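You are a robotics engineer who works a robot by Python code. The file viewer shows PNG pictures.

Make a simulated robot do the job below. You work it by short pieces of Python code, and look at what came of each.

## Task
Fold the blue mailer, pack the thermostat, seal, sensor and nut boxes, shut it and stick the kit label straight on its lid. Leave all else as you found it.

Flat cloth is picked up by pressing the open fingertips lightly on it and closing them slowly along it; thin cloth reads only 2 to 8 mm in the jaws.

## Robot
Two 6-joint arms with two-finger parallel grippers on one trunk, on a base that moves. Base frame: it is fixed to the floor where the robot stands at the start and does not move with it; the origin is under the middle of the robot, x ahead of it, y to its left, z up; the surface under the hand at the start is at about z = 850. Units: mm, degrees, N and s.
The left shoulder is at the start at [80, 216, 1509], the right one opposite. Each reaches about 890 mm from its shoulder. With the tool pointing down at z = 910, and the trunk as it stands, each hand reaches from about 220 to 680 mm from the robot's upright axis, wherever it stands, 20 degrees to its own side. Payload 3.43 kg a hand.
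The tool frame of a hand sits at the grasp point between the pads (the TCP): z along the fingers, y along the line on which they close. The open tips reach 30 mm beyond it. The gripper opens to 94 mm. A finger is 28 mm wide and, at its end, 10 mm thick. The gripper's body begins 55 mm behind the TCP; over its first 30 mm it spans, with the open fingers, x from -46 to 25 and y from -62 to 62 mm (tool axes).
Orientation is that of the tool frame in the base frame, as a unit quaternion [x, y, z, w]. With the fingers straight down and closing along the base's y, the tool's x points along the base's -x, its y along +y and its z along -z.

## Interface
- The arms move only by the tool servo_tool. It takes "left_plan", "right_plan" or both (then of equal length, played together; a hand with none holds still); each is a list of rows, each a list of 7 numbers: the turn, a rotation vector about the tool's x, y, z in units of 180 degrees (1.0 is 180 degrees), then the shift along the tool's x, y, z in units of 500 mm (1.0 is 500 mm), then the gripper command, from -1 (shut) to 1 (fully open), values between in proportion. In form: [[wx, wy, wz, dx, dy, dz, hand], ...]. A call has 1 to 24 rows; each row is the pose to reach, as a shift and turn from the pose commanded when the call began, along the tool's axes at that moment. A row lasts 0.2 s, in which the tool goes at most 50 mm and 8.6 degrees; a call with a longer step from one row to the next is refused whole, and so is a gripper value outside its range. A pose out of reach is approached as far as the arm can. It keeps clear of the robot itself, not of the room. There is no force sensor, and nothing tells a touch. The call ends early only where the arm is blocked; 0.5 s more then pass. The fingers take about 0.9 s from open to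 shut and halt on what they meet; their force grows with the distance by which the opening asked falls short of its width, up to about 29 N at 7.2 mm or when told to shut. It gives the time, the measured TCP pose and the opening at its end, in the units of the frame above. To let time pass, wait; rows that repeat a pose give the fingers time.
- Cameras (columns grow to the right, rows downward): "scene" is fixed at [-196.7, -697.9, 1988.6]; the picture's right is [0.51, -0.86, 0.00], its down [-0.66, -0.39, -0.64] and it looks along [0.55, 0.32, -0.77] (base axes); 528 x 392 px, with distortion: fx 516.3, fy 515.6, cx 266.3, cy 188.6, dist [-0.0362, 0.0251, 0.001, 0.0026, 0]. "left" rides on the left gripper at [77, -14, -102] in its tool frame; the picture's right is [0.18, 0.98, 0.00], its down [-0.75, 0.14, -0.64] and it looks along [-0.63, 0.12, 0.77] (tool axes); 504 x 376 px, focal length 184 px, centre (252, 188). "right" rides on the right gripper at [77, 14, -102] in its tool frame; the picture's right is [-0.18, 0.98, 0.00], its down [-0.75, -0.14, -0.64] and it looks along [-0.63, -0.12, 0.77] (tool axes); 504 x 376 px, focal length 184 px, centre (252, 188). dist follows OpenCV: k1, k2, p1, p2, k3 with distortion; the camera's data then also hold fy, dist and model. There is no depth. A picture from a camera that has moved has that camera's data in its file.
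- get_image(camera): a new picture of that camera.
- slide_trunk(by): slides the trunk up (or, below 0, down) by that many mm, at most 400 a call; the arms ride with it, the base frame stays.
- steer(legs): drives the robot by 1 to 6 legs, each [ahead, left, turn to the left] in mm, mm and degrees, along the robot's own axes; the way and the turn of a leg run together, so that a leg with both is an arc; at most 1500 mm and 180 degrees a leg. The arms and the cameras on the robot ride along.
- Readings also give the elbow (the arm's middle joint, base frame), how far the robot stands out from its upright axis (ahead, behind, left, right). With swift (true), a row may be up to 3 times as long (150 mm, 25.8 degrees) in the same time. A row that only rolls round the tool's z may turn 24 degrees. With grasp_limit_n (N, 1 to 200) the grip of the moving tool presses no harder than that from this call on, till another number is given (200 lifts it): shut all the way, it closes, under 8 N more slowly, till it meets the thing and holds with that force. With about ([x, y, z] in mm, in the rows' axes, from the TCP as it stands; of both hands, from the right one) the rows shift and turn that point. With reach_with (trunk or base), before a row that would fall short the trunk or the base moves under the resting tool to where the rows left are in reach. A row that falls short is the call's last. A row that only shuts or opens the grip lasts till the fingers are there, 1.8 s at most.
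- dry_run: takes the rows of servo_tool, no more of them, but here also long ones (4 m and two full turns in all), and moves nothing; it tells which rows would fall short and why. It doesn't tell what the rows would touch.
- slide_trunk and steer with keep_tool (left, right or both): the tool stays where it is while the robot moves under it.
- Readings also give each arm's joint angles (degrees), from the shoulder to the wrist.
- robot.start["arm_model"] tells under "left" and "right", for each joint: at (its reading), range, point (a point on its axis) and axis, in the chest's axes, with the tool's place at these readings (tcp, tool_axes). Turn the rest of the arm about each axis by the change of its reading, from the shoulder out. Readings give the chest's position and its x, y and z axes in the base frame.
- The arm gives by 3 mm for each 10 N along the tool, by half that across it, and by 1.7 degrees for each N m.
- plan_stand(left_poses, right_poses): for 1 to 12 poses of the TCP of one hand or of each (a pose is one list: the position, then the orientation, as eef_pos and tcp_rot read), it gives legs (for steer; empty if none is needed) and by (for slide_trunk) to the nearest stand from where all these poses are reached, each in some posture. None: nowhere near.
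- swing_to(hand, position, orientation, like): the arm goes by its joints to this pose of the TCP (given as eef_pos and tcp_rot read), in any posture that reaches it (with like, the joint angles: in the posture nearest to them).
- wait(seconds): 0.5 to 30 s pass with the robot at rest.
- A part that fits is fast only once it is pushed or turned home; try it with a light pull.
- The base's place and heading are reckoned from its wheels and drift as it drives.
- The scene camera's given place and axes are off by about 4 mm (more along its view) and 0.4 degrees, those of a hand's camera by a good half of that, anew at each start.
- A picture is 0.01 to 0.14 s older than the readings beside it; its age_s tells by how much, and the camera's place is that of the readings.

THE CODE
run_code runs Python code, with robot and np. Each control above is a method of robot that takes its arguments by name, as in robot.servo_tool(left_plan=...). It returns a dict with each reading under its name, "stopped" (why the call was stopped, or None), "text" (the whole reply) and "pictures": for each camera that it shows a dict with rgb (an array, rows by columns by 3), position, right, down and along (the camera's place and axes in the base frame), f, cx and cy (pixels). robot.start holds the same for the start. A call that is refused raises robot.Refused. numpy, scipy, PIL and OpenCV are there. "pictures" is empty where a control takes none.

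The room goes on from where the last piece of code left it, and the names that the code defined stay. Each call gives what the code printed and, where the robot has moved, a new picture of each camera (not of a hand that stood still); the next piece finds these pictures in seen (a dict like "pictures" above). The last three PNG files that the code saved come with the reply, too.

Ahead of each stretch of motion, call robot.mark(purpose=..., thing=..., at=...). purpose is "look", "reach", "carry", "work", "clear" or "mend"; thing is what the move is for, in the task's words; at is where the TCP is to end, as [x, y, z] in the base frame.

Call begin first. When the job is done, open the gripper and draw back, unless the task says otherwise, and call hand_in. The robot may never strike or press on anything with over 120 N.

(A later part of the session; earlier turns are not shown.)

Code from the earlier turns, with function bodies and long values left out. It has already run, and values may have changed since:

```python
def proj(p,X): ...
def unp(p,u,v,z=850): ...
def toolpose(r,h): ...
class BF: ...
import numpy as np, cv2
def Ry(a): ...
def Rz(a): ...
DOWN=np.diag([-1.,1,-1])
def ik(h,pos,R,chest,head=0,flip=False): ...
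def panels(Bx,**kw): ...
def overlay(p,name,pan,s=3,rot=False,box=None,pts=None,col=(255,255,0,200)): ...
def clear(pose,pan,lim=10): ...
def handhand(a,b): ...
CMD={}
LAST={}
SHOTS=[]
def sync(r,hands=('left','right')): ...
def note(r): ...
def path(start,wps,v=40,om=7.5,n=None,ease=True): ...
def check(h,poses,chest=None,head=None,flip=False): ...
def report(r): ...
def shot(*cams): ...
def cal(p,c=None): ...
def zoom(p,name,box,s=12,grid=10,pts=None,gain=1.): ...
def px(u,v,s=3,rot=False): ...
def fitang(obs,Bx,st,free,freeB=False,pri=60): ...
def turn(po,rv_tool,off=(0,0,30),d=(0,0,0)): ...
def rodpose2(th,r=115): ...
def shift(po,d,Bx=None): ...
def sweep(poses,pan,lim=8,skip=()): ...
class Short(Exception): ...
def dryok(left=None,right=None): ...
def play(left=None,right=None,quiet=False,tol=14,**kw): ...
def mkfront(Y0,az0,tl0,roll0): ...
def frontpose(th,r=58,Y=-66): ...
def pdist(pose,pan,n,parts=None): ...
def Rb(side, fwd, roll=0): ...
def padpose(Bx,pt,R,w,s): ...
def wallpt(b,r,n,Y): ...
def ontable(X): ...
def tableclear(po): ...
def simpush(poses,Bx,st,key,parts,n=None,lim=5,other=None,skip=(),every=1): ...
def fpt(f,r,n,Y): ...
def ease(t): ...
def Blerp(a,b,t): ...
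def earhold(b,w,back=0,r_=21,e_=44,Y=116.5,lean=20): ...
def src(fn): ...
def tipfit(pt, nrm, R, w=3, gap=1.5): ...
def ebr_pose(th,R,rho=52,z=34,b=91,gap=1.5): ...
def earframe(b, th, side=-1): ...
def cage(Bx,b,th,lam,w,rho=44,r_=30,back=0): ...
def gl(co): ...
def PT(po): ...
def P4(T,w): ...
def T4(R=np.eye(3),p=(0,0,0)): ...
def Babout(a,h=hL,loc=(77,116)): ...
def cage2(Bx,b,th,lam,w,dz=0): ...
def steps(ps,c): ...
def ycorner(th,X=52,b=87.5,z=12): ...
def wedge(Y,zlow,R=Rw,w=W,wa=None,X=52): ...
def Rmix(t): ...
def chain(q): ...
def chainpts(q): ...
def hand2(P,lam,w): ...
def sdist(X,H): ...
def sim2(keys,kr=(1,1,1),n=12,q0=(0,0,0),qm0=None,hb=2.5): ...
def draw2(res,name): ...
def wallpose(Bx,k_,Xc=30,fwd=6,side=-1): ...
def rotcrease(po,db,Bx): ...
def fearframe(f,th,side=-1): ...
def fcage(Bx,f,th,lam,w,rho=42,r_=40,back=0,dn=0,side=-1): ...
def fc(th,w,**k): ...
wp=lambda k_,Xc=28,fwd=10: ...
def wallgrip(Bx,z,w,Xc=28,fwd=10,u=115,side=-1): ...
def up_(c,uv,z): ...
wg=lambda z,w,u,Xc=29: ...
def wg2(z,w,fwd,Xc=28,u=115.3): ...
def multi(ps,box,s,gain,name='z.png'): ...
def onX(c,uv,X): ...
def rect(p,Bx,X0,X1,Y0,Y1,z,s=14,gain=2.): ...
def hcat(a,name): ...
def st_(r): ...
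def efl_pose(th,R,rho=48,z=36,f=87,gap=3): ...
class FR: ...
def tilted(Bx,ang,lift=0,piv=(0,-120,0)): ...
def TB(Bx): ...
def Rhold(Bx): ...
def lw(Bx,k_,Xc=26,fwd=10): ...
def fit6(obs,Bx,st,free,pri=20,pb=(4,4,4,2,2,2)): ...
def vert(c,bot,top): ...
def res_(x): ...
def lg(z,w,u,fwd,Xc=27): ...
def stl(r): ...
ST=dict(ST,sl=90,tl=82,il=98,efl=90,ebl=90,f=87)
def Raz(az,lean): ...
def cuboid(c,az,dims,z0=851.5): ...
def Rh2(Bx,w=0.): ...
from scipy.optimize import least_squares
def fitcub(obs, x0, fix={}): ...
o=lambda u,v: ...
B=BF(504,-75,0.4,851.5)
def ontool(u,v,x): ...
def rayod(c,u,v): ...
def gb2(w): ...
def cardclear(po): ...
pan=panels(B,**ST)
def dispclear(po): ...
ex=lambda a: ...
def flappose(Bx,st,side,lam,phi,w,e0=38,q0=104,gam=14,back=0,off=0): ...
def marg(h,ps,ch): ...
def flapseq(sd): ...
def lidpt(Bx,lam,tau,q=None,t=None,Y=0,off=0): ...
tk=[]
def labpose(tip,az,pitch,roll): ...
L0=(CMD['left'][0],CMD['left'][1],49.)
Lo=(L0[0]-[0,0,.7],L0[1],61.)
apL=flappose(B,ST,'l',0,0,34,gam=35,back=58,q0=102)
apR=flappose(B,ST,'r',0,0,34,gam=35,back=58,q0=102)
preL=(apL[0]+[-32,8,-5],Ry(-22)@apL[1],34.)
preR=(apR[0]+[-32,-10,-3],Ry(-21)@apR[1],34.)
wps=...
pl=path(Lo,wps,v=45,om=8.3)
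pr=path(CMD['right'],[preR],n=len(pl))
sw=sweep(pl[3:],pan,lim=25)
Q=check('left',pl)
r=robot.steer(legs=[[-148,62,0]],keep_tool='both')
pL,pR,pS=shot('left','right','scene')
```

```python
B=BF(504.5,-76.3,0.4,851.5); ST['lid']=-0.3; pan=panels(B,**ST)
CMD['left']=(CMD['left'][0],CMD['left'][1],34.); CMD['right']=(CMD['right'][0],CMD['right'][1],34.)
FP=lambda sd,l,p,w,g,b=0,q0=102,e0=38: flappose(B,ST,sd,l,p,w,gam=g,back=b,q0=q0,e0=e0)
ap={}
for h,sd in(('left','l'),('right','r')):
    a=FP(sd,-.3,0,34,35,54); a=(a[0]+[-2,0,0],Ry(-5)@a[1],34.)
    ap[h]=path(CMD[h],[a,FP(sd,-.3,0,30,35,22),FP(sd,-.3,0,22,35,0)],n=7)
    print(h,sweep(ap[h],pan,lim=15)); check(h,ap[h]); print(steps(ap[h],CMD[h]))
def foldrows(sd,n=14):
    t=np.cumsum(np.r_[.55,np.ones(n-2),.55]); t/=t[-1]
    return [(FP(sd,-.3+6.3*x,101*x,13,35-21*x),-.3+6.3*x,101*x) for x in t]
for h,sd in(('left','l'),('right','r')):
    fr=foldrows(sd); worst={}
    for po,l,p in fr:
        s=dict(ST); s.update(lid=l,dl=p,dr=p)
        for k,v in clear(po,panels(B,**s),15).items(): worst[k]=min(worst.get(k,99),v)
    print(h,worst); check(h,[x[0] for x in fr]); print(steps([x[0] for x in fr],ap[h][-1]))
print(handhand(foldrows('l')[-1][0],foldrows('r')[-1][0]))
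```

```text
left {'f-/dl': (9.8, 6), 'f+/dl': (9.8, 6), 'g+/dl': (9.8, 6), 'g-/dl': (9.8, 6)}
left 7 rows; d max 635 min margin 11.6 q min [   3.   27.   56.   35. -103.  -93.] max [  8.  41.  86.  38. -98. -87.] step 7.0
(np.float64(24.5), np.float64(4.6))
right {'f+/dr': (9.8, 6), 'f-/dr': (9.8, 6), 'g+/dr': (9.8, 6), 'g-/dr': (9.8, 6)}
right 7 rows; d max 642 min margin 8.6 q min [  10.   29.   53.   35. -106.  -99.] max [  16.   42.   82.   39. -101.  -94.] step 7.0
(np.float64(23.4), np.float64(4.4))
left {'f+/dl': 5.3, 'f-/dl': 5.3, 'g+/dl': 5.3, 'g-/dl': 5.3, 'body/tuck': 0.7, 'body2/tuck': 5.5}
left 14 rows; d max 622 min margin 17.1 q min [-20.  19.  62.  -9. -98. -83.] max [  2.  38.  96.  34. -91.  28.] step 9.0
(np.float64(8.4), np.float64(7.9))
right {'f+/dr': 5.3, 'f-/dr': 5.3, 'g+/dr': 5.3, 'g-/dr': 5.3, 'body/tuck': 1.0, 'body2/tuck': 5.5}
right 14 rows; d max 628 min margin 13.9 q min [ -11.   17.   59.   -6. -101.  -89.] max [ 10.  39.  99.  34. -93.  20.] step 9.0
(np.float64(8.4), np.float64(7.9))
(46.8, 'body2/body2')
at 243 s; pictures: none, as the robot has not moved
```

```python
FP=lambda sd,l,p,w,g,b=0,q0=105,e0=40,off=0: flappose(B,ST,sd,l,p,w,gam=g,back=b,q0=q0,e0=e0,off=off)
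PHI=100
def foldrows(sd,n=14):
    t=np.cumsum(np.r_[.55,np.ones(n-2),.55]); t/=t[-1]
    return [(FP(sd,-.3+6.3*x,PHI*x,13,35-15*x),-.3+6.3*x,PHI*x) for x in t]
def lowrows(sd,l0=6,l1=51,n=8):
    t=np.cumsum(np.r_[.55,np.ones(n-2),.5]); t/=t[-1]
    return [(FP(sd,l0+(l1-l0)*x,PHI,13,20),l0+(l1-l0)*x,PHI) for x in t]
for h,sd in(('left','l'),('right','r')):
  for fr in (foldrows(sd),lowrows(sd)):
    worst={}
    for po,l,p in fr:
        s=dict(ST); s.update(lid=l,dl=p,dr=p)
        for k,v in clear(po,panels(B,**s),20).items(): worst[k]=min(worst.get(k,99),v)
    print(h,worst,tableclear(fr[-1][0])); check(h,[x[0] for x in fr])
print(handhand(foldrows('l')[-1][0],foldrows('r')[-1][0]))
for h,sd in(('left','l'),('right','r')):
    a=FP(sd,-.3,0,34,35,52); a=(a[0]+[-2,0,0],Ry(-5)@a[1],34.)
    ap[h]=path(CMD[h],[a,FP(sd,-.3,0,30,35,22),FP(sd,-.3,0,22,35,0)],n=6)
    ap[h]=[(p,R_,w) for (p,R_,_),w in zip(ap[h],[34,34,34,30,24,19])]
    print(h,sweep(ap[h],pan,lim=15),steps(ap[h],CMD[h]))
```

```text
left {'f+/dl': 5.3, 'f-/dl': 5.3, 'g+/dl': 5.3, 'g-/dl': 5.3, 'body/tuck': 13.6} 171.9
left 14 rows; d max 621 min margin 16.6 q min [-21.  16.  62. -12. -98. -83.] max [  3.  38.  99.  35. -88.  28.] step 9.0
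left {'body/tuck': 13.6, 'f+/dl': 5.3, 'f-/dl': 5.3, 'g+/dl': 5.5, 'g-/dl': 5.5} 99.1
left 8 rows; d max 520 min margin 25.9 q min [-34.  -8.  94. -63. -89.  29.] max [-22.  16. 105. -13. -39.  79.] step 14.0
right {'f+/dr': 5.3, 'f-/dr': 5.3, 'g+/dr': 5.3, 'g-/dr': 5.3, 'body/tuck': 13.5} 171.9
right 14 rows; d max 627 min margin 13.4 q min [ -12.   14.   60.   -8. -102.  -89.] max [ 10.  39. 102.  35. -90.  20.] step 9.0
right {'body/tuck': 13.5, 'f+/dr': 5.3, 'f-/dr': 5.3, 'g+/dr': 5.5, 'g-/dr': 5.5} 99.1
right 8 rows; d max 501 min margin 26.1 q min [-20. -13.  98. -54. -89.  21.] max [-12.  13. 109.  -9. -28.  68.] step 14.0
(44.4, 'body2/body2')
left {'f+/dl': (8.3, 5), 'f-/dl': (8.3, 5), 'g+/dl': (8.3, 5), 'g-/dl': (8.3, 5)} (np.float64(29.0), np.float64(5.4))
right {'f+/dr': (8.3, 5), 'f-/dr': (8.3, 5), 'g+/dr': (8.3, 5), 'g-/dr': (8.3, 5)} (np.float64(27.7), np.float64(5.2))
at 243 s; pictures: none, as the robot has not moved
```

```python
r=play(left=ap['left'],right=ap['right'])
pL,pR=shot('left','right')
overlay(cal(pL),'a.png',pan,s=3,box=(100,0,400,260))
overlay(cal(pR),'b.png',pan,s=3,box=(100,0,400,260))
```

```text
left tcp [ 586.3   89.8 1055.2] err [ 1.1 -0.2 -2. ] rot err [-0.1  0.1 -0. ] w 19.4 q [  3.  41.  56.  35. -99. -88.]
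right tcp [ 587.6 -241.3 1055. ] err [ 0.1  0.1 -2.2] rot err [0.2 0.  0.1] w 19.1 q [  10.   42.   53.   35. -102.  -94.]
t 244.9 chest [-71.1, -46.1, 1472.6] stopped None
at 245 s; pictures: scene, right, left, a.png, b.png
```

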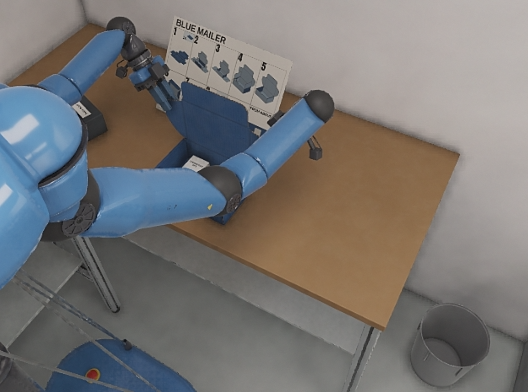

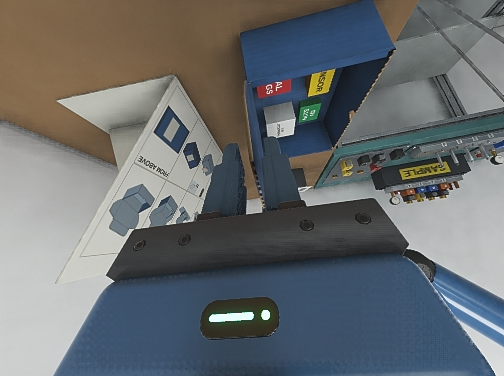

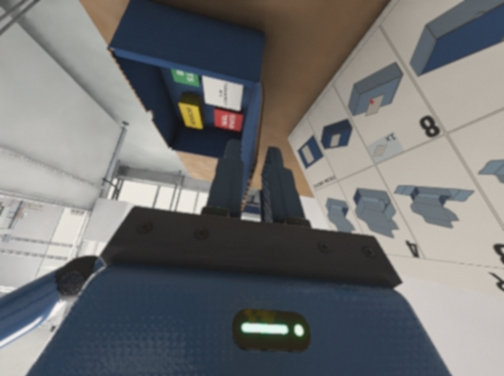

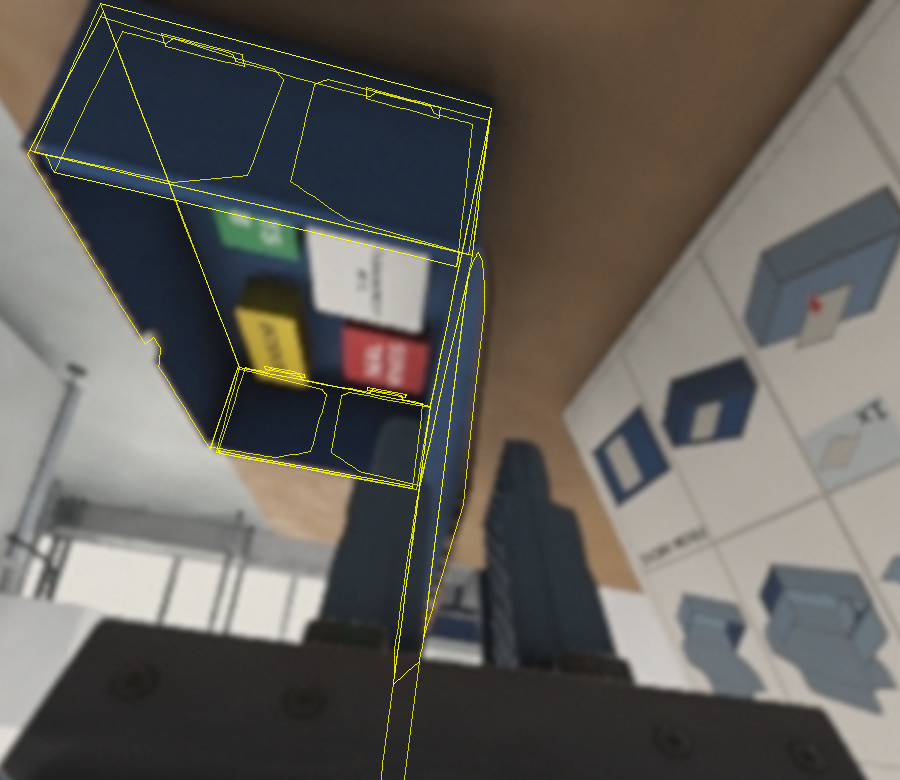

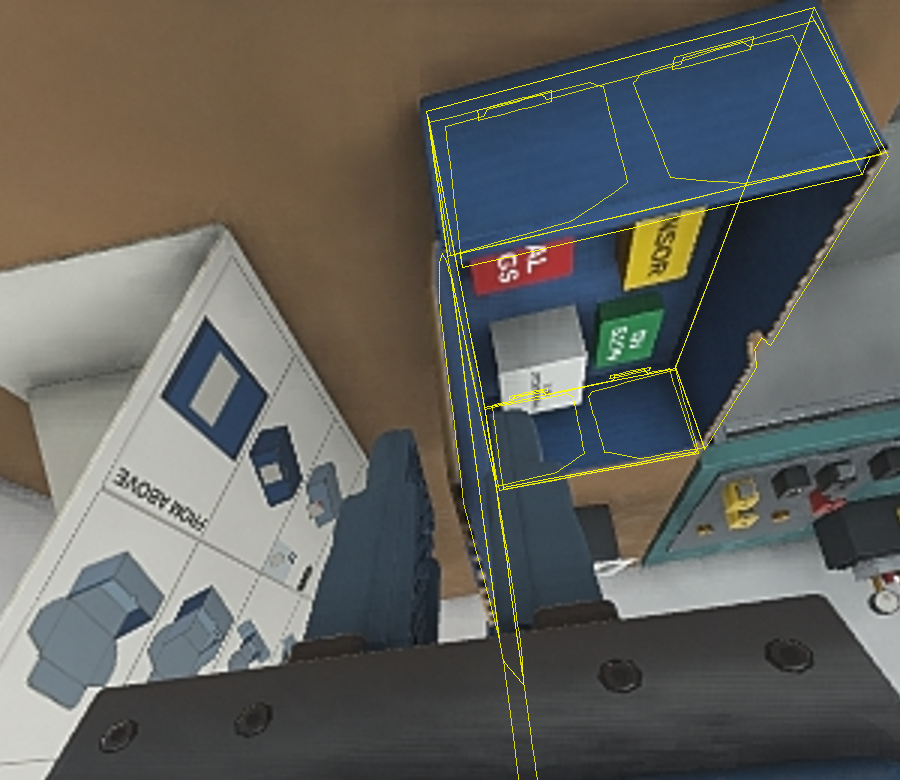

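```python
sync(LAST); CMD['left']=(CMD['left'][0],CMD['left'][1],19.); CMD['right']=(CMD['right'][0],CMD['right'][1],19.)
fl=[x[0] for x in foldrows('l')]; frr=[x[0] for x in foldrows('r')]
robot.mark(purpose='work',thing="blue mailer's dust flaps",at=[float(x) for x in fl[-1][0].round()])
r=play(left=fl,right=frr)
pL,pR,pS=shot('left','right','scene')
ST.update(lid=6,dl=97,dr=97); pan=panels(B,**ST)
overlay(cal(pL),'a.png',pan,s=3)
overlay(cal(pR),'b.png',pan,s=3)
```

```text
left tcp [ 521.1   22.4 1057.9] err [-0.7 -1.2  1.7] rot err [ 0.3 -0.3  0.3] w 13.1 q [-21.  19.  96. -12. -93.  28.]
right tcp [ 522.3 -176.1 1057.5] err [-0.9 -0.2  1.3] rot err [-0.1  0.3  0.1] w 13.1 q [-12.  17. 100.  -8. -93.  20.]
t 248.1 chest [-71.4, -45.8, 1472.6] stopped None
at 248 s; pictures: scene, right, left, a.png, b.png
```

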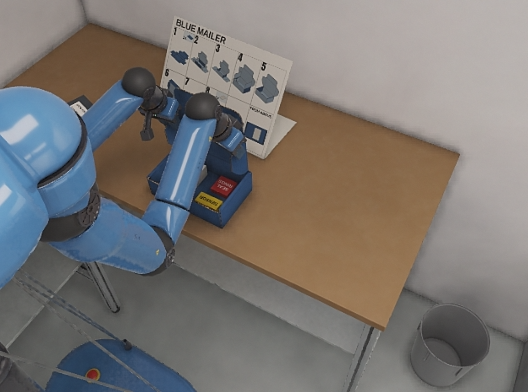

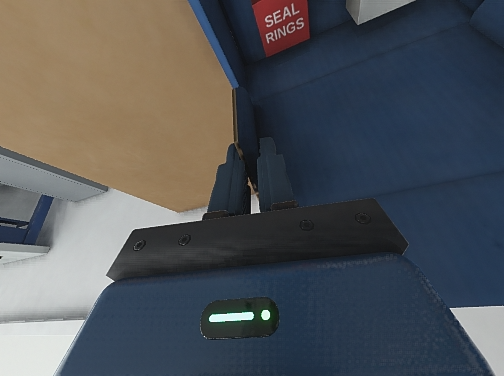

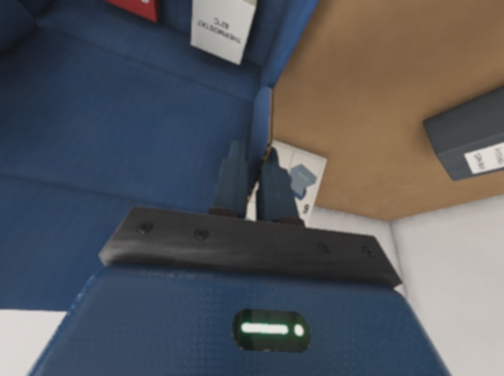

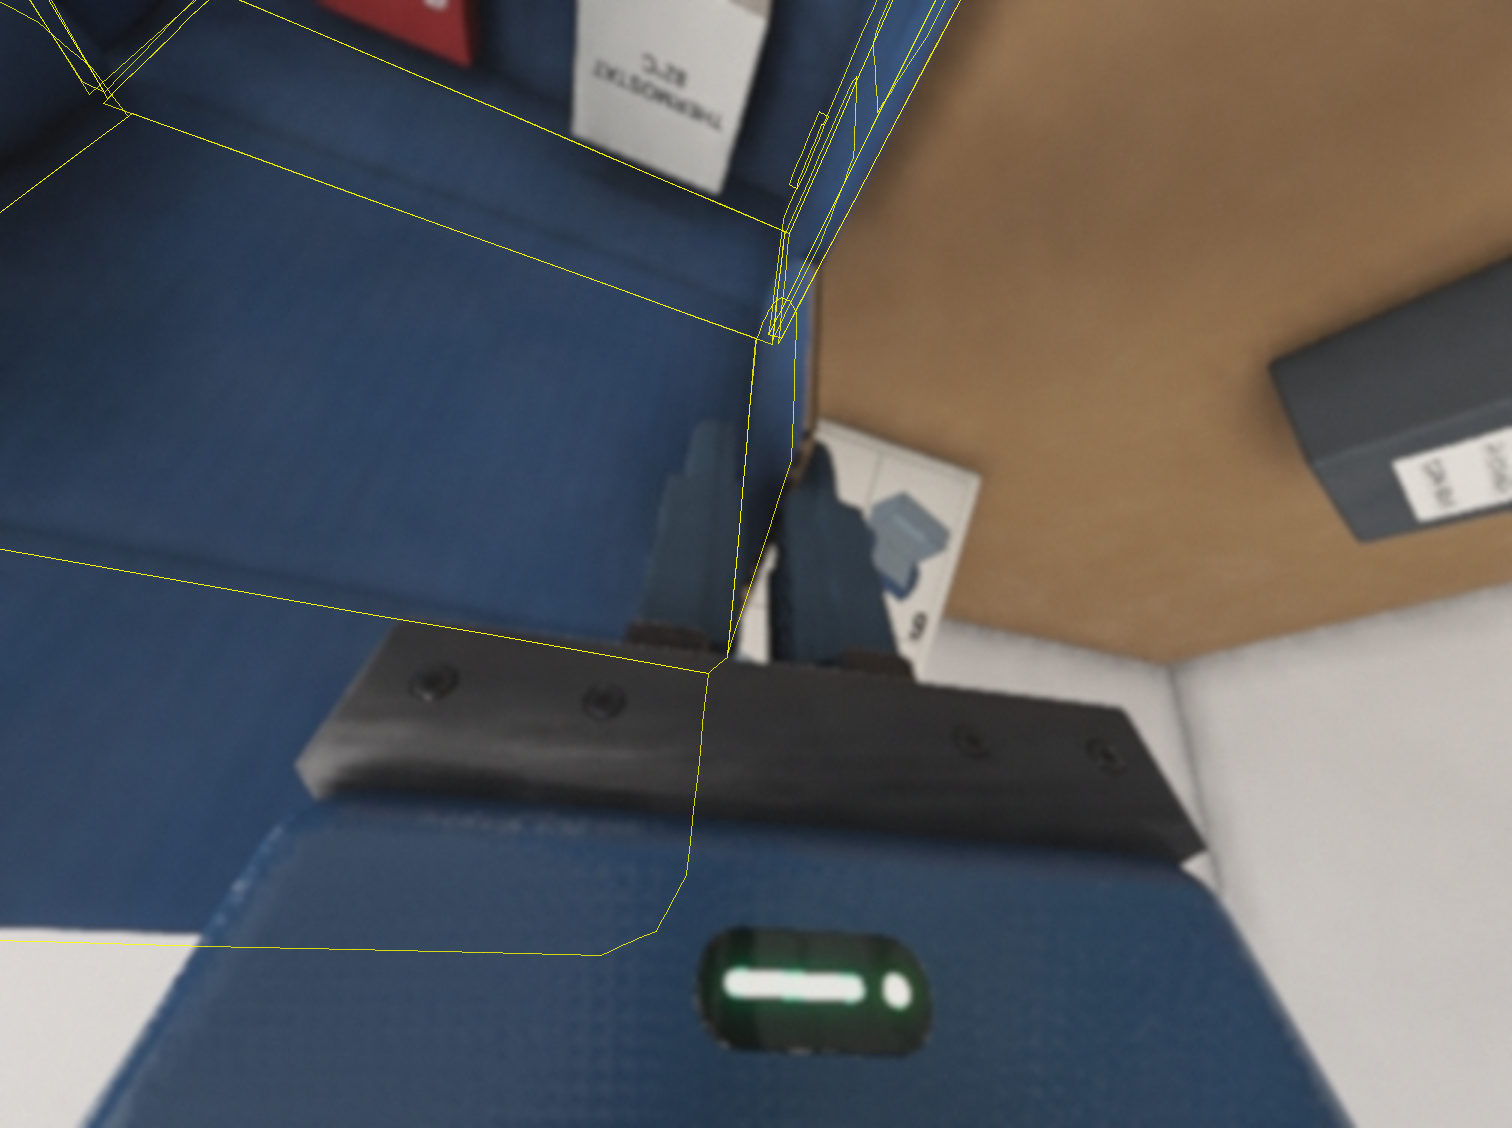

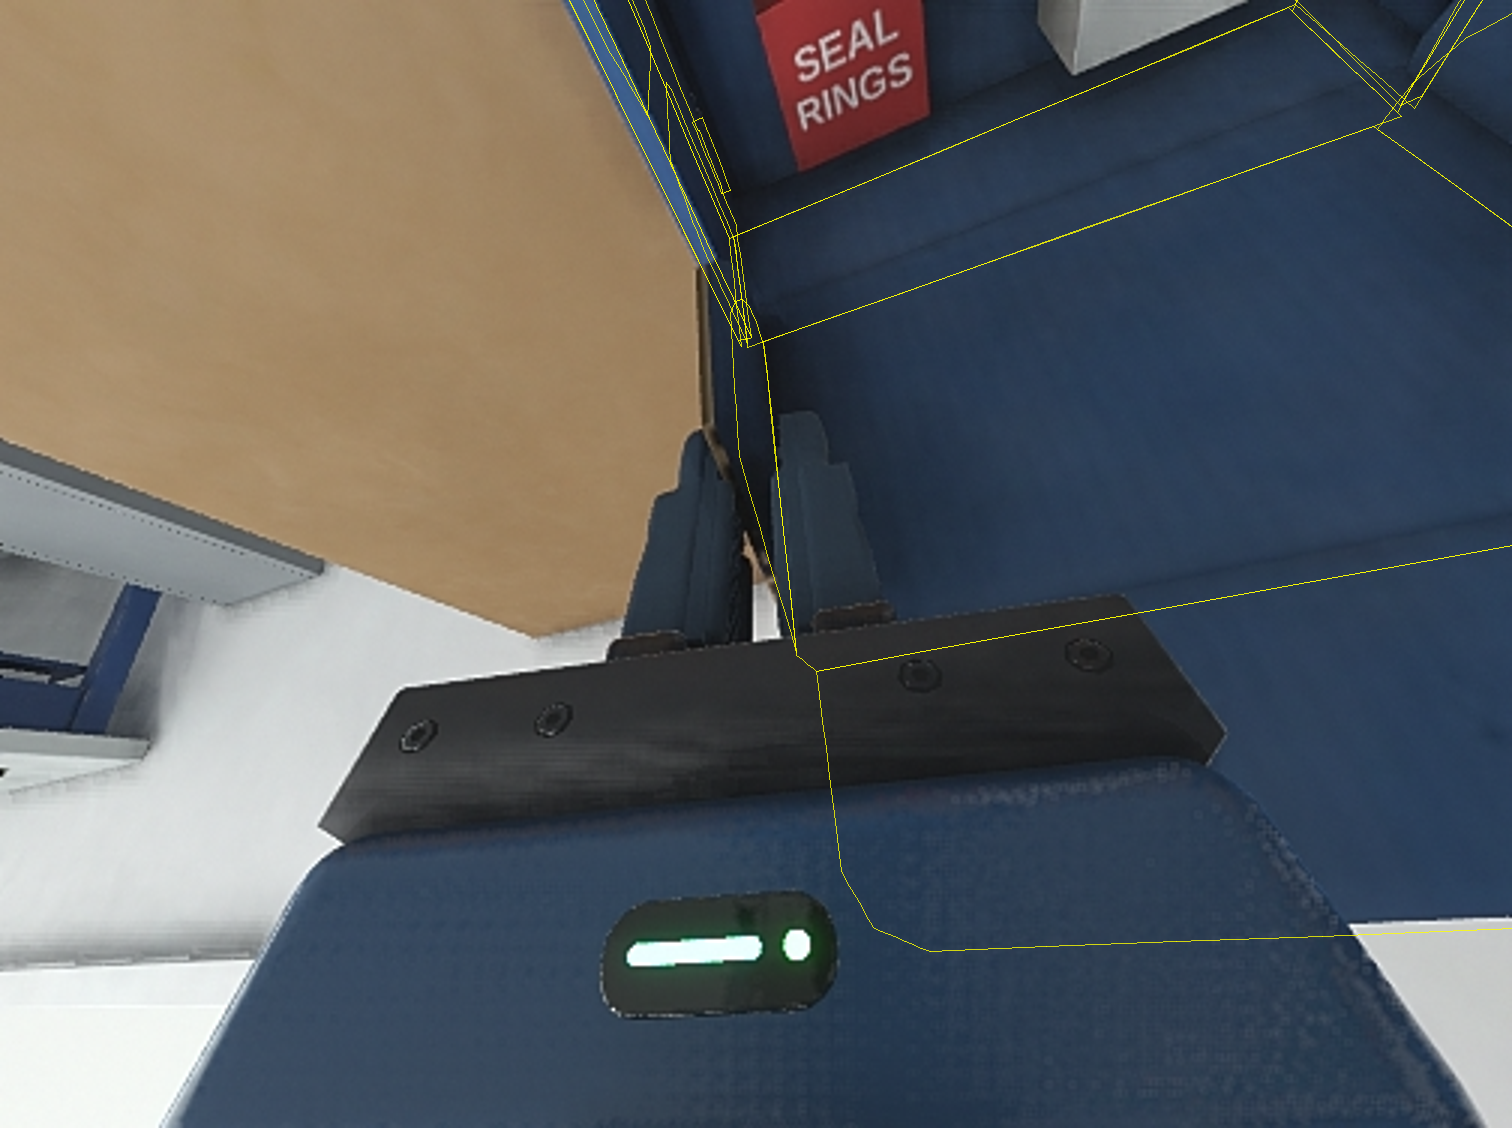

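```python
pL0,pR0=SHOTS[-5],SHOTS[-4]
print(pL0['cam'],pR0['cam'])
cL,cR,cL0,cR0=cal(pL),cal(pR),cal(pL0),cal(pR0)
zt=851.5+3+40; zs=851.5+3+15
print('thermostat before',[B.b(unp(cL0,*px(u+300,v),zt)).round(1) for u,v in [(423,333),(315,308)]],[B.b(unp(cR0,*px(u+300,v),zt)).round(1) for u,v in [(500,372),(586,357),(582,405)]])
print('thermostat now',[B.b(unp(cL,*px(u,v),zt)).round(1) for u,v in [(572,133),(720,193)]],[B.b(unp(cR,*px(u,v),zt)).round(1) for u,v in [(1076,76)]])
print('seal before',[B.b(unp(cR0,*px(u+300,v),zs)).round(1) for u,v in [(476,295),(573,276)]],[B.b(unp(cL0,*px(u+300,v),zs)).round(1) for u,v in [(426,393),(343,375),(343,327),(430,348)]])
print('seal now',[B.b(unp(cR,*px(u,v),zs)).round(1) for u,v in [(800,172),(930,115)]],[B.b(unp(cL,*px(u,v),zs)).round(1) for u,v in [(471,66)]])
zw=851.5+77
print('L wall top outer',[B.b(unp(cL,*px(u,v),zw)).round(1) for u,v in [(965,0),(818,270),(880,0)]])
print('R wall top outer',[B.b(unp(cR,*px(u,v),zw)).round(1) for u,v in [(563,0),(700,262),(600,0)]])
print(B.b(cL['position']),B.b(cR['position']))
zoom(pL,'a.png',(225,50,305,190),s=9,gain=2.0); zoom(pR,'b.png',(205,50,285,190),s=9,gain=2.5)
```

```text
left right
thermostat before [array([63.4, 24.7, 43. ]), array([ 4.2, 26. , 43. ])] [array([62.8, 11.4, 43. ]), array([ 9.6, 14.7, 43. ]), array([ 8.3, 71.4, 43. ])]
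thermostat now [array([47.7, 21.4, 43. ]), array([46.4, 78.3, 43. ])] [array([44.2, 22.4, 43. ])]
seal before [array([ 69.5, -28.5,  18. ]), array([ 14.8, -26.2,  18. ])] [array([ 71.2, -73.8,  18. ]), array([ 10.1, -72.5,  18. ]), array([ 12.6, -18.8,  18. ]), array([ 68.6, -21.2,  18. ])]
seal now [array([ 51.3, -76.6,  18. ]), array([ 50.9, -22.2,  18. ])] [array([ 55. , -20.8,  18. ])]
L wall top outer [array([-43.6, 119.3,  77. ]), array([ 37.6, 118.4,  77. ]), array([-35.7,  99.9,  77. ])]
R wall top outer [array([ -44.5, -119.7,   77. ]), array([  33.1, -118. ,   77. ]), array([ -41.1, -111.2,   77. ])]
[-91.63408301  63.89104484 267.09711805] [-92.81066088 -69.17898261 269.31643255]
at 248 s; pictures: a.png, b.png
```

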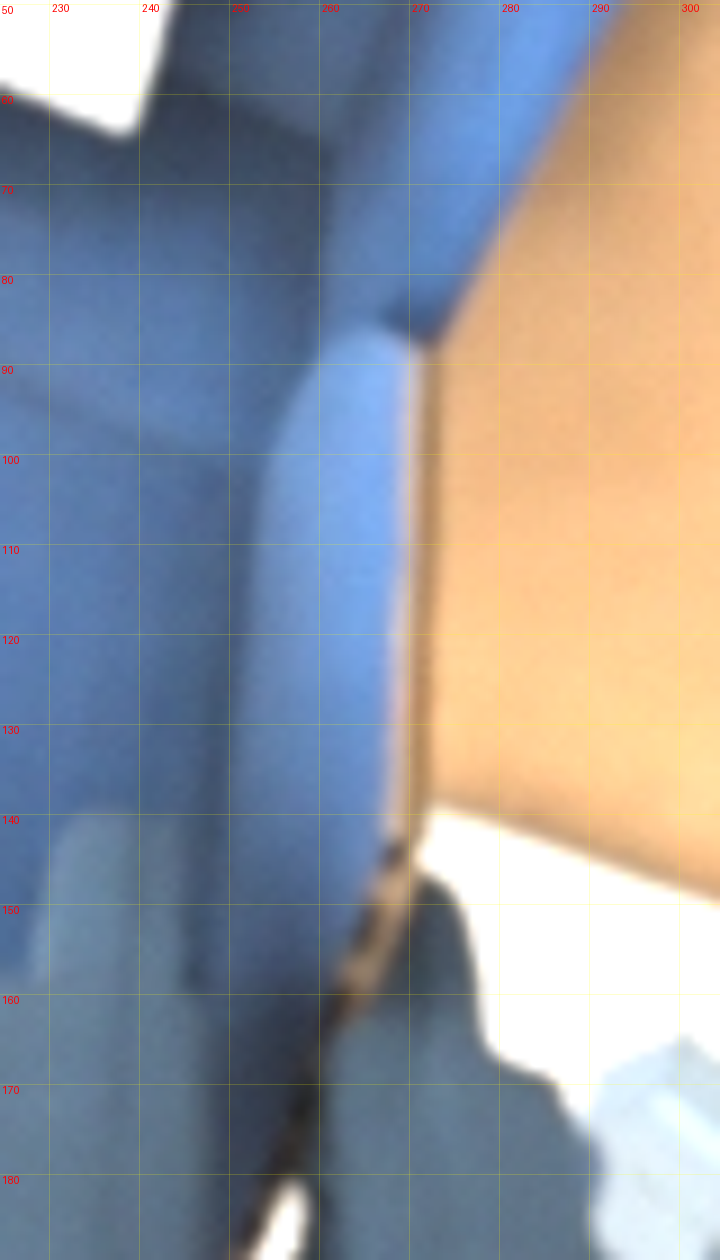

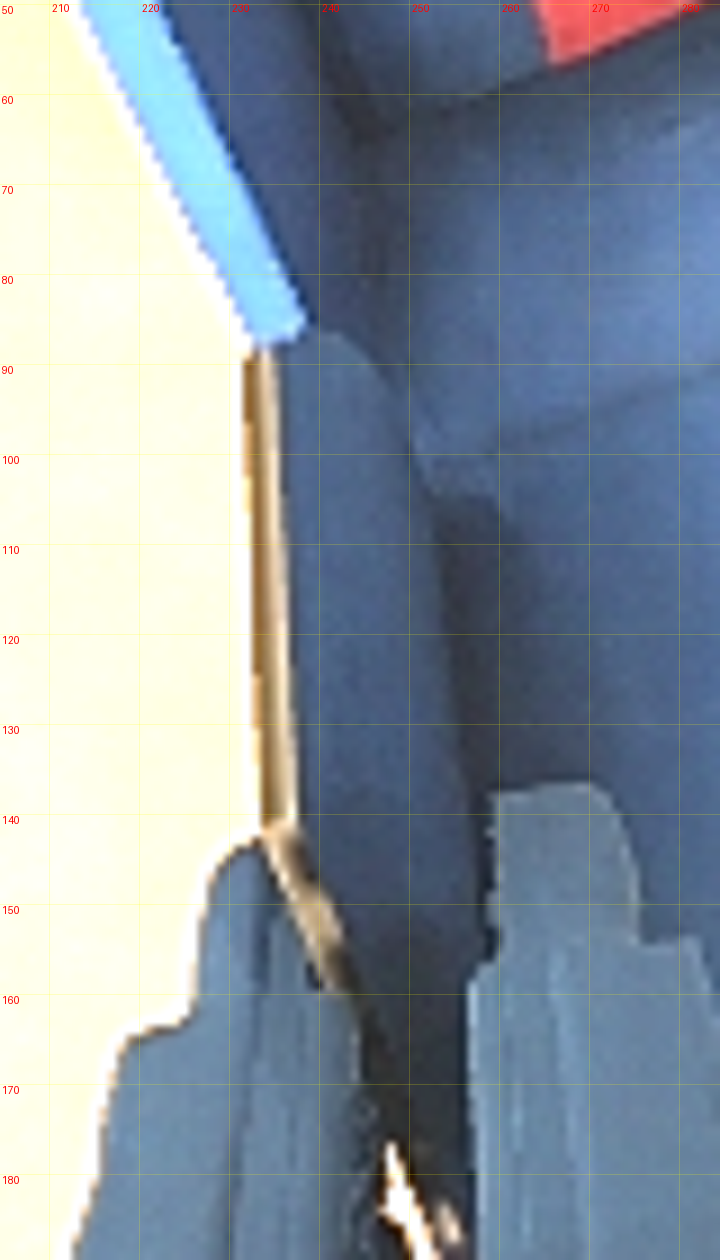

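```python
def gfit(obs,Bx,st,free,pri={},verbose=True):
    # obs: (cam,panel,(x,y[,z]) or ((x,y),(x,y)),(u,v)); free: names of angles, or x,y,a
    b0=dict(x=Bx.w([0,0,0])[0],y=Bx.w([0,0,0])[1],a=np.degrees(np.arctan2(Bx.R[1,0],Bx.R[0,0])))
    x0=np.array([b0[k] if k in b0 else st.get(k,0) for k in free],float)
    def mk(x):
        b=dict(b0); s=dict(st)
        for k,v in zip(free,x): (b if k in b0 else s)[k]=float(v)
        return BF(b['x'],b['y'],b['a'],851.5),s
    def f(x):
        B_,s=mk(x); pn=panels(B_,**s); out=[]
        for cam,n,g,uv in obs:
            M=pn[n][1]; W=lambda p:(M@np.r_[p,[0]*(3-len(p)),1])[:3]
            if np.ndim(g)==1: out+=list(np.ravel(proj(cam,W(g)[None]))-np.array(uv))
            else:
                o_,d_=rayod(cam,*uv); d_=d_/np.linalg.norm(d_); nn=np.cross(W(g[0])-o_,W(g[1])-o_); nn/=np.linalg.norm(nn); out.append(184*(nn@d_))
        for k,(v,sg) in pri.items(): out.append((x[free.index(k)]-v)/sg)
        return np.array(out)
    s=least_squares(f,x0)
    if verbose: print({k:round(float(v),1) for k,v in zip(free,s.x)},'res',np.round(s.fun,1))
    return mk(s.x)
tkc=((152,-100),(152,100)); tkt=((69,-85),(69,85))
obs=[(cL,'dl',(66,-122),o(268.8,143.5)),(cR,'dr',(66,122),o(235.5,141.5)),(cL,'dl',((66,-70),(66,-122)),o(270.8,92)),(cR,'dr',((66,70),(66,122)),o(233.5,92)),
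 (cL,'tuck',tkt,px(0,928)),(cL,'tuck',tkt,px(200,935)),(cR,'tuck',tkt,px(1345,925)),(cR,'tuck',tkt,px(1511,918)),
 (cL,'sl',((75,-77,-1.5),(75,77,-1.5)),px(965,0)),(cL,'sl',((75,-77,-1.5),(75,77,-1.5)),px(818,265)),(cR,'sr',((75,-77,-1.5),(75,77,-1.5)),px(563,0)),(cR,'sr',((75,-77,-1.5),(75,77,-1.5)),px(697,258))]
B1,S1=gfit(obs,B,ST,['x','y','a','lid','dl','dr'],pri={'x':(487.5,1.0)})
B2,S2=gfit(obs,B,ST,['x','y','a','lid','dl','dr','b'],pri={'x':(487.5,1.0),'b':(88.8,2)})
overlay(cL,'a.png',panels(B1,**S1),s=2); overlay(cR,'b.png',panels(B1,**S1),s=2)
pn=panels(B1,**S1)
for h,n in(('left','dl'),('right','dr')):
    p_,R_=toolpose(LAST,h); M=pn[n][1]; print(h,'tip in flap',(np.linalg.inv(M)@np.r_[p_+R_[:,2]*30,1])[:3].round(1))
print(B1.b(pn['dl'][0][4]),B1.b(pn['dr'][0][4]))
```

```text
{'x': 488.2, 'y': -76.7, 'a': -0.1, 'lid': 4.1, 'dl': 98.4, 'dr': 95.8} res [-0.1  1.4  0.2  1.4 -0.2  0.1 -4.4 -4.5 -4.2 -3.9 -0.4 -1.2 -0.1 -1.6  0.7]
{'x': 487.9, 'y': -76.6, 'a': -0.1, 'lid': 17.7, 'dl': 95.9, 'dr': 93.5, 'b': 78.7} res [ 0.7  0.3 -0.6  0.5 -1.2  1.  -1.7 -1.6 -1.4 -1.2 -0.4 -1.2 -0.  -1.6  0.4 -5. ]
left tip in flap [  28.6 -104.6    3.1]
right tip in flap [ 27.3 104.    4.6]
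[ 20.51936243 100.28906489 125.25463935] [  20.20272837 -102.82617195  125.23826718]
at 248 s; pictures: a.png, b.png
```

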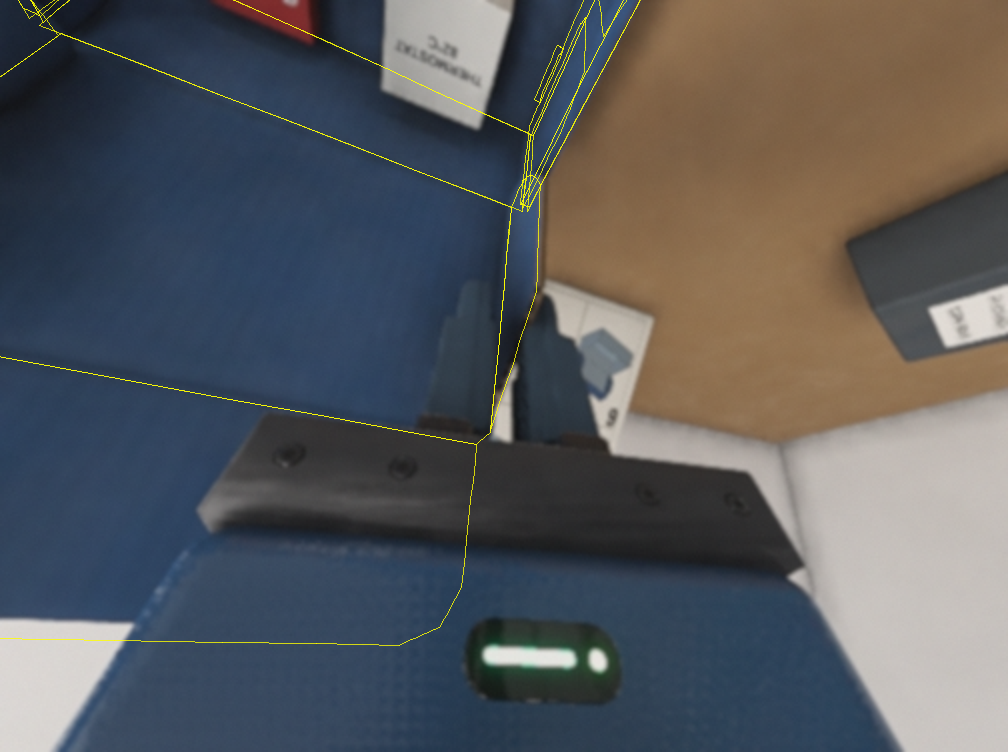

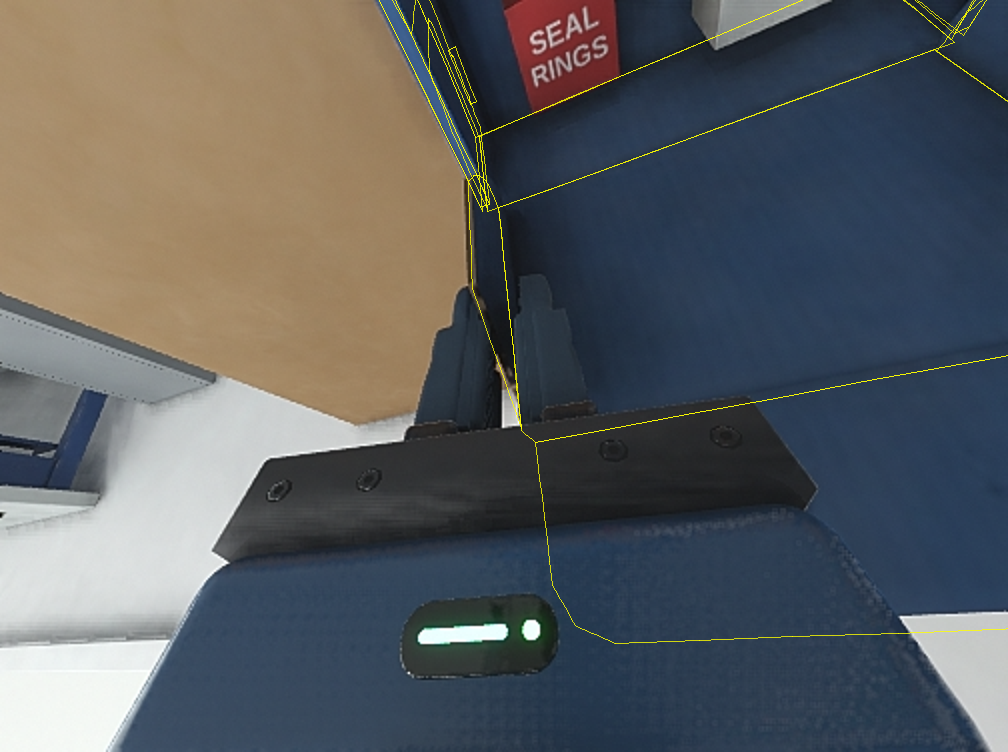

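```python
B=B1; ST=S1; sync(LAST); CMD['left']=(CMD['left'][0],CMD['left'][1],13.); CMD['right']=(CMD['right'][0],CMD['right'][1],13.)
def aboutY(po,Bx,piv,ang):
    c_=Bx.w(piv); Rr=Bx.R@Ry(-ang)@Bx.R.T
    return (c_+Rr@(po[0]-c_),Rr@po[1],po[2])
HINGE=[78.5,0,74.5]
t=np.cumsum(np.r_[.55,np.ones(6),.5]); t/=t[-1]
fl=[aboutY(CMD['left'],B,HINGE,49*x) for x in t]; frr=[aboutY(CMD['right'],B,HINGE,49*x) for x in t]
s=dict(ST); s.update(lid=ST['lid']+49)
print(clear(fl[-1],panels(B,**s),25),tableclear(fl[-1])); check('left',fl); check('right',frr); print(fl[-1][0])
robot.mark(purpose='work',thing="blue mailer's lid",at=[float(x) for x in fl[-1][0].round()])
r=play(left=fl,right=frr)
ST=s; pan=panels(B,**ST)
pL,pR,pS=shot('left','right','scene')
overlay(cal(pL),'a.png',pan,s=3)
overlay(cal(pR),'b.png',pan,s=3)
```

```text
{'f+/lid': 16.4, 'f-/lid': 12.1, 'g-/lid': 20.7, 'body/tuck': 6.3, 'body2/tuck': 16.1, 'f+/dl': 1.5, 'f-/dl': 7.9, 'g+/dl': 1.4, 'g-/dl': 8.1, 'f+/tl': 24.4, 'f+/il': 24.4} 103.0
left 8 rows; d max 522 min margin 25.8 q min [-35. -10.  93. -73. -89.  30.] max [-22.  16. 106. -14. -39.  90.] step 17.0
right 8 rows; d max 502 min margin 25.6 q min [-22. -15.  98. -67. -89.  21.] max [-13.  13. 111. -10. -27.  80.] step 19.0
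[437.27592713  22.48830463 978.03524262]
left tcp [437.2  24.2 977.8] err [-0.1  1.7 -0.2] rot err [-0.1  0.1 -0.3] w 13.0 q [-35. -10.  93. -72. -39.  89.]
right tcp [ 440.2 -175.1  979. ] err [1.9 0.9 0.2] rot err [-0.1  0.1 -0.3] w 13.0 q [-22. -15.  98. -67. -28.  80.]
t 250.3 chest [-71.4, -46.0, 1472.6] stopped None
at 250 s; pictures: scene, right, left, a.png, b.png
```

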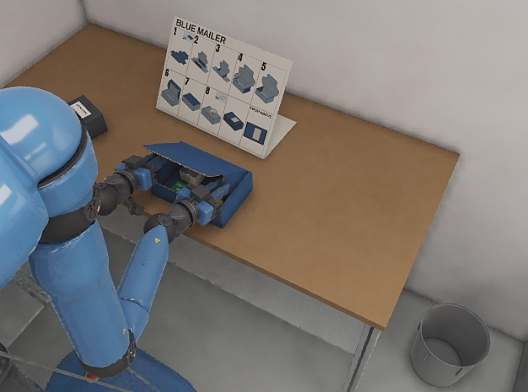

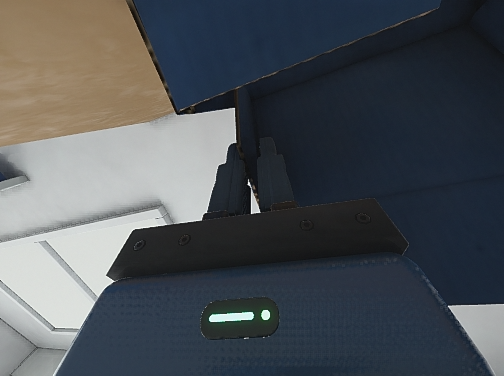

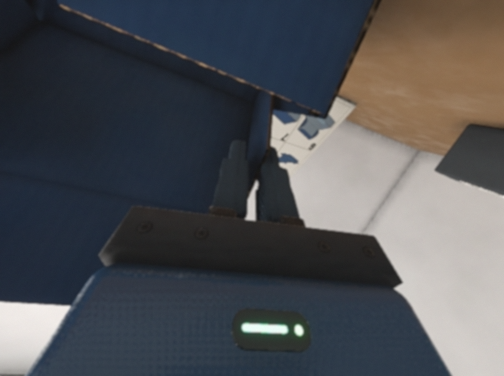

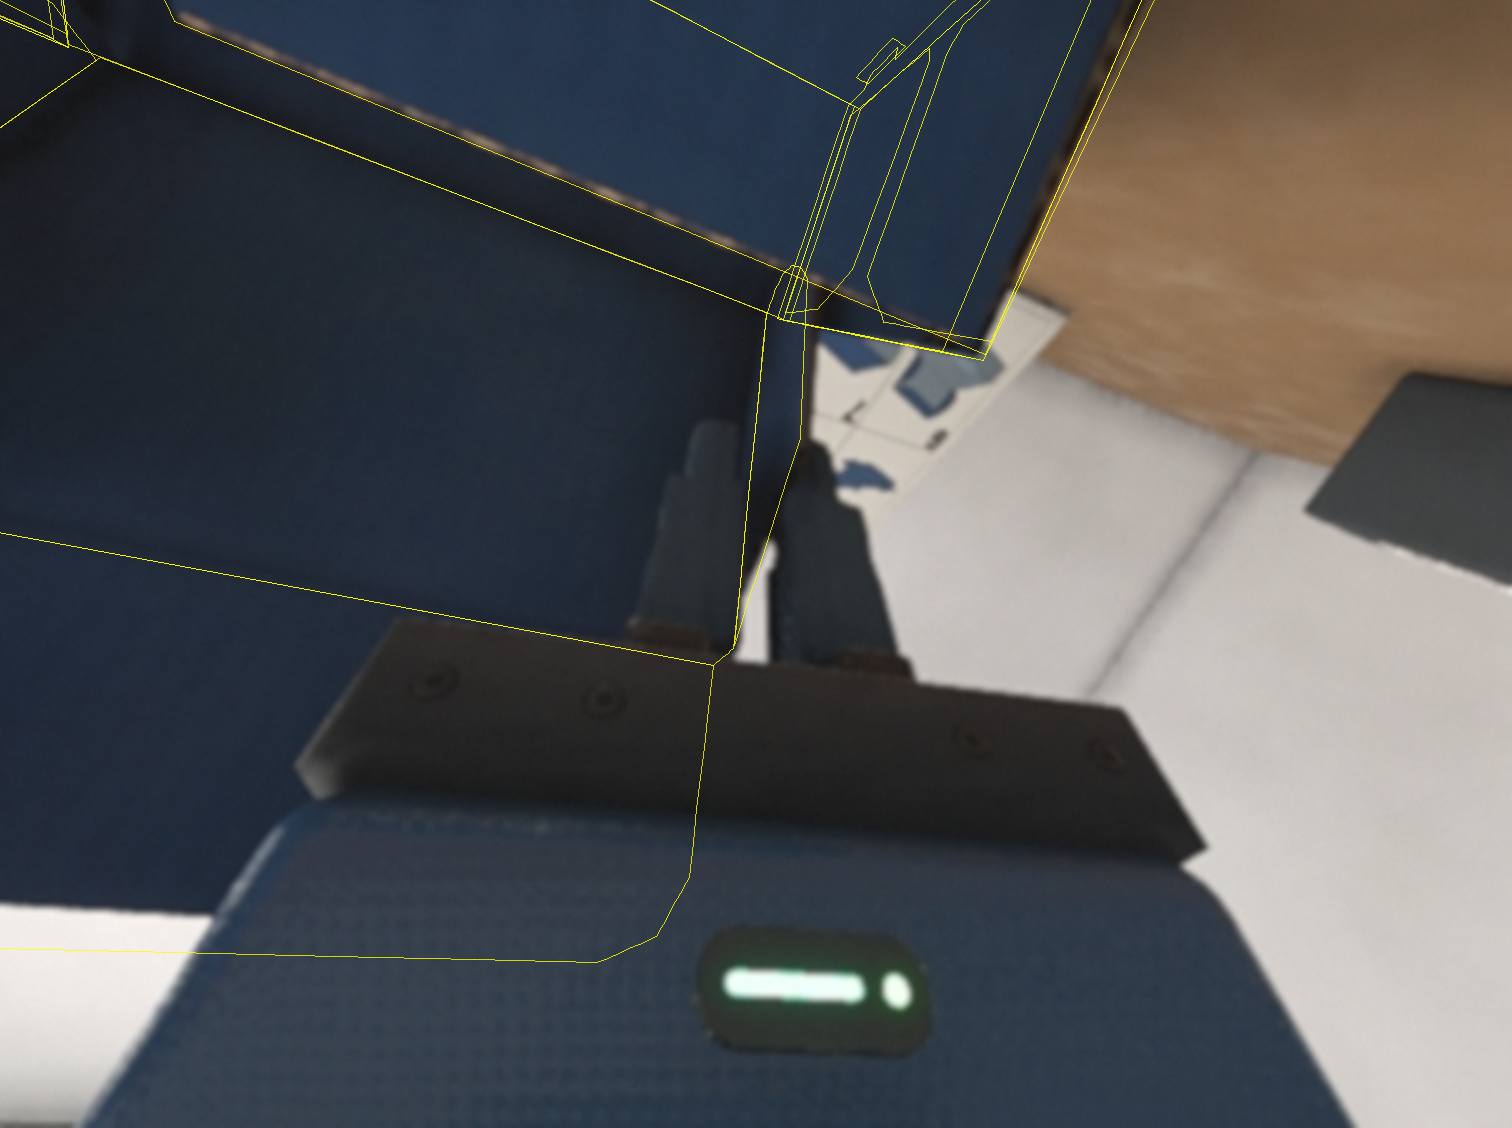

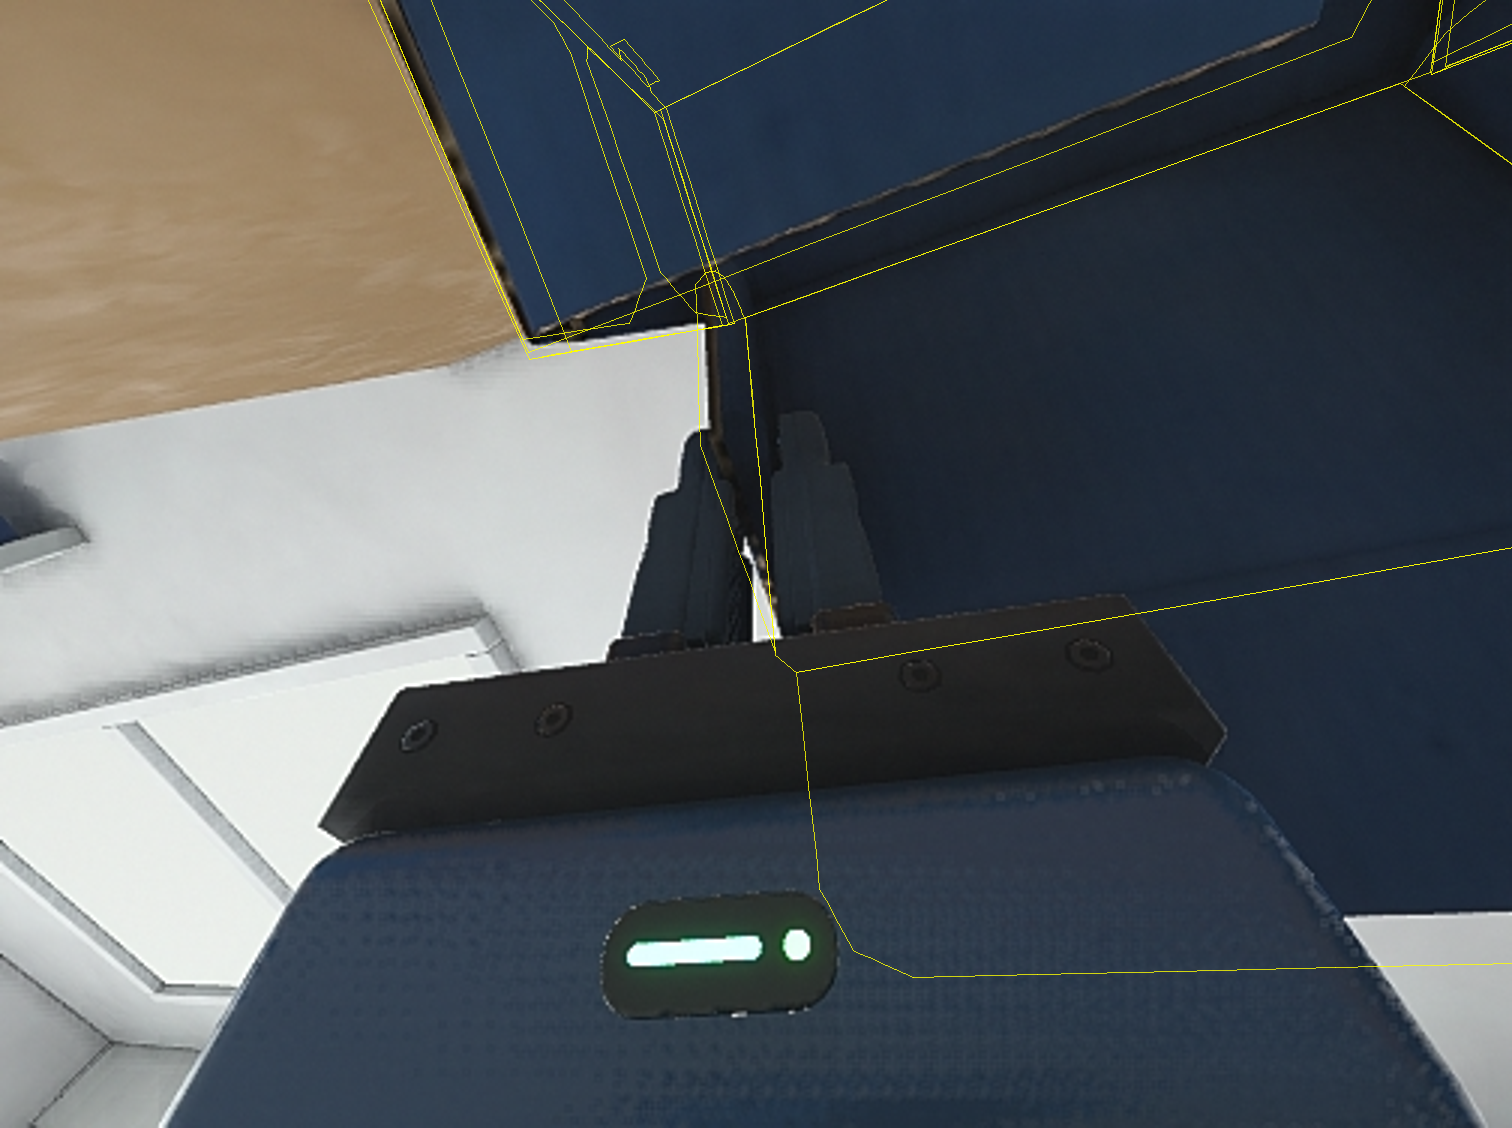

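```python
sync(LAST); pLa,pRa=pL,pR
CMD['left']=(CMD['left'][0],CMD['left'][1],13.); CMD['right']=(CMD['right'][0],CMD['right'][1],13.)
robot.mark(purpose='clear',thing="blue mailer's dust flaps",at=[390,60,992])
r=play(left=[(CMD['left'][0]+[0,1.5,0],CMD['left'][1],34.)],right=[(CMD['right'][0]+[0,-2,0],CMD['right'][1],34.)])
pL,pR,pS=shot('left','right','scene')
ST.update(dl=89,dr=89); pan=panels(B,**ST)
overlay(cal(pL),'a.png',pan,s=2)
overlay(cal(pR),'b.png',pan,s=2)
zoom(pS,'c.png',(100,120,280,240),s=7,gain=1.3)
```

```text
left tcp [437.6  24.  978.8] err [ 0.4 -1.7  1. ] rot err [ 0.1 -0.1  0.1] w 34.2 q [-35. -10.  94. -72. -38.  89.]
right tcp [ 440.  -177.5  977.6] err [-0.2 -0.4 -1.4] rot err [ 0.2 -0.4  0. ] w 33.9 q [-22. -15.  98. -68. -27.  82.]
t 251.1 chest [-71.1, -46.0, 1472.6] stopped None
at 251 s; pictures: scene, right, left, a.png, b.png, c.png
```

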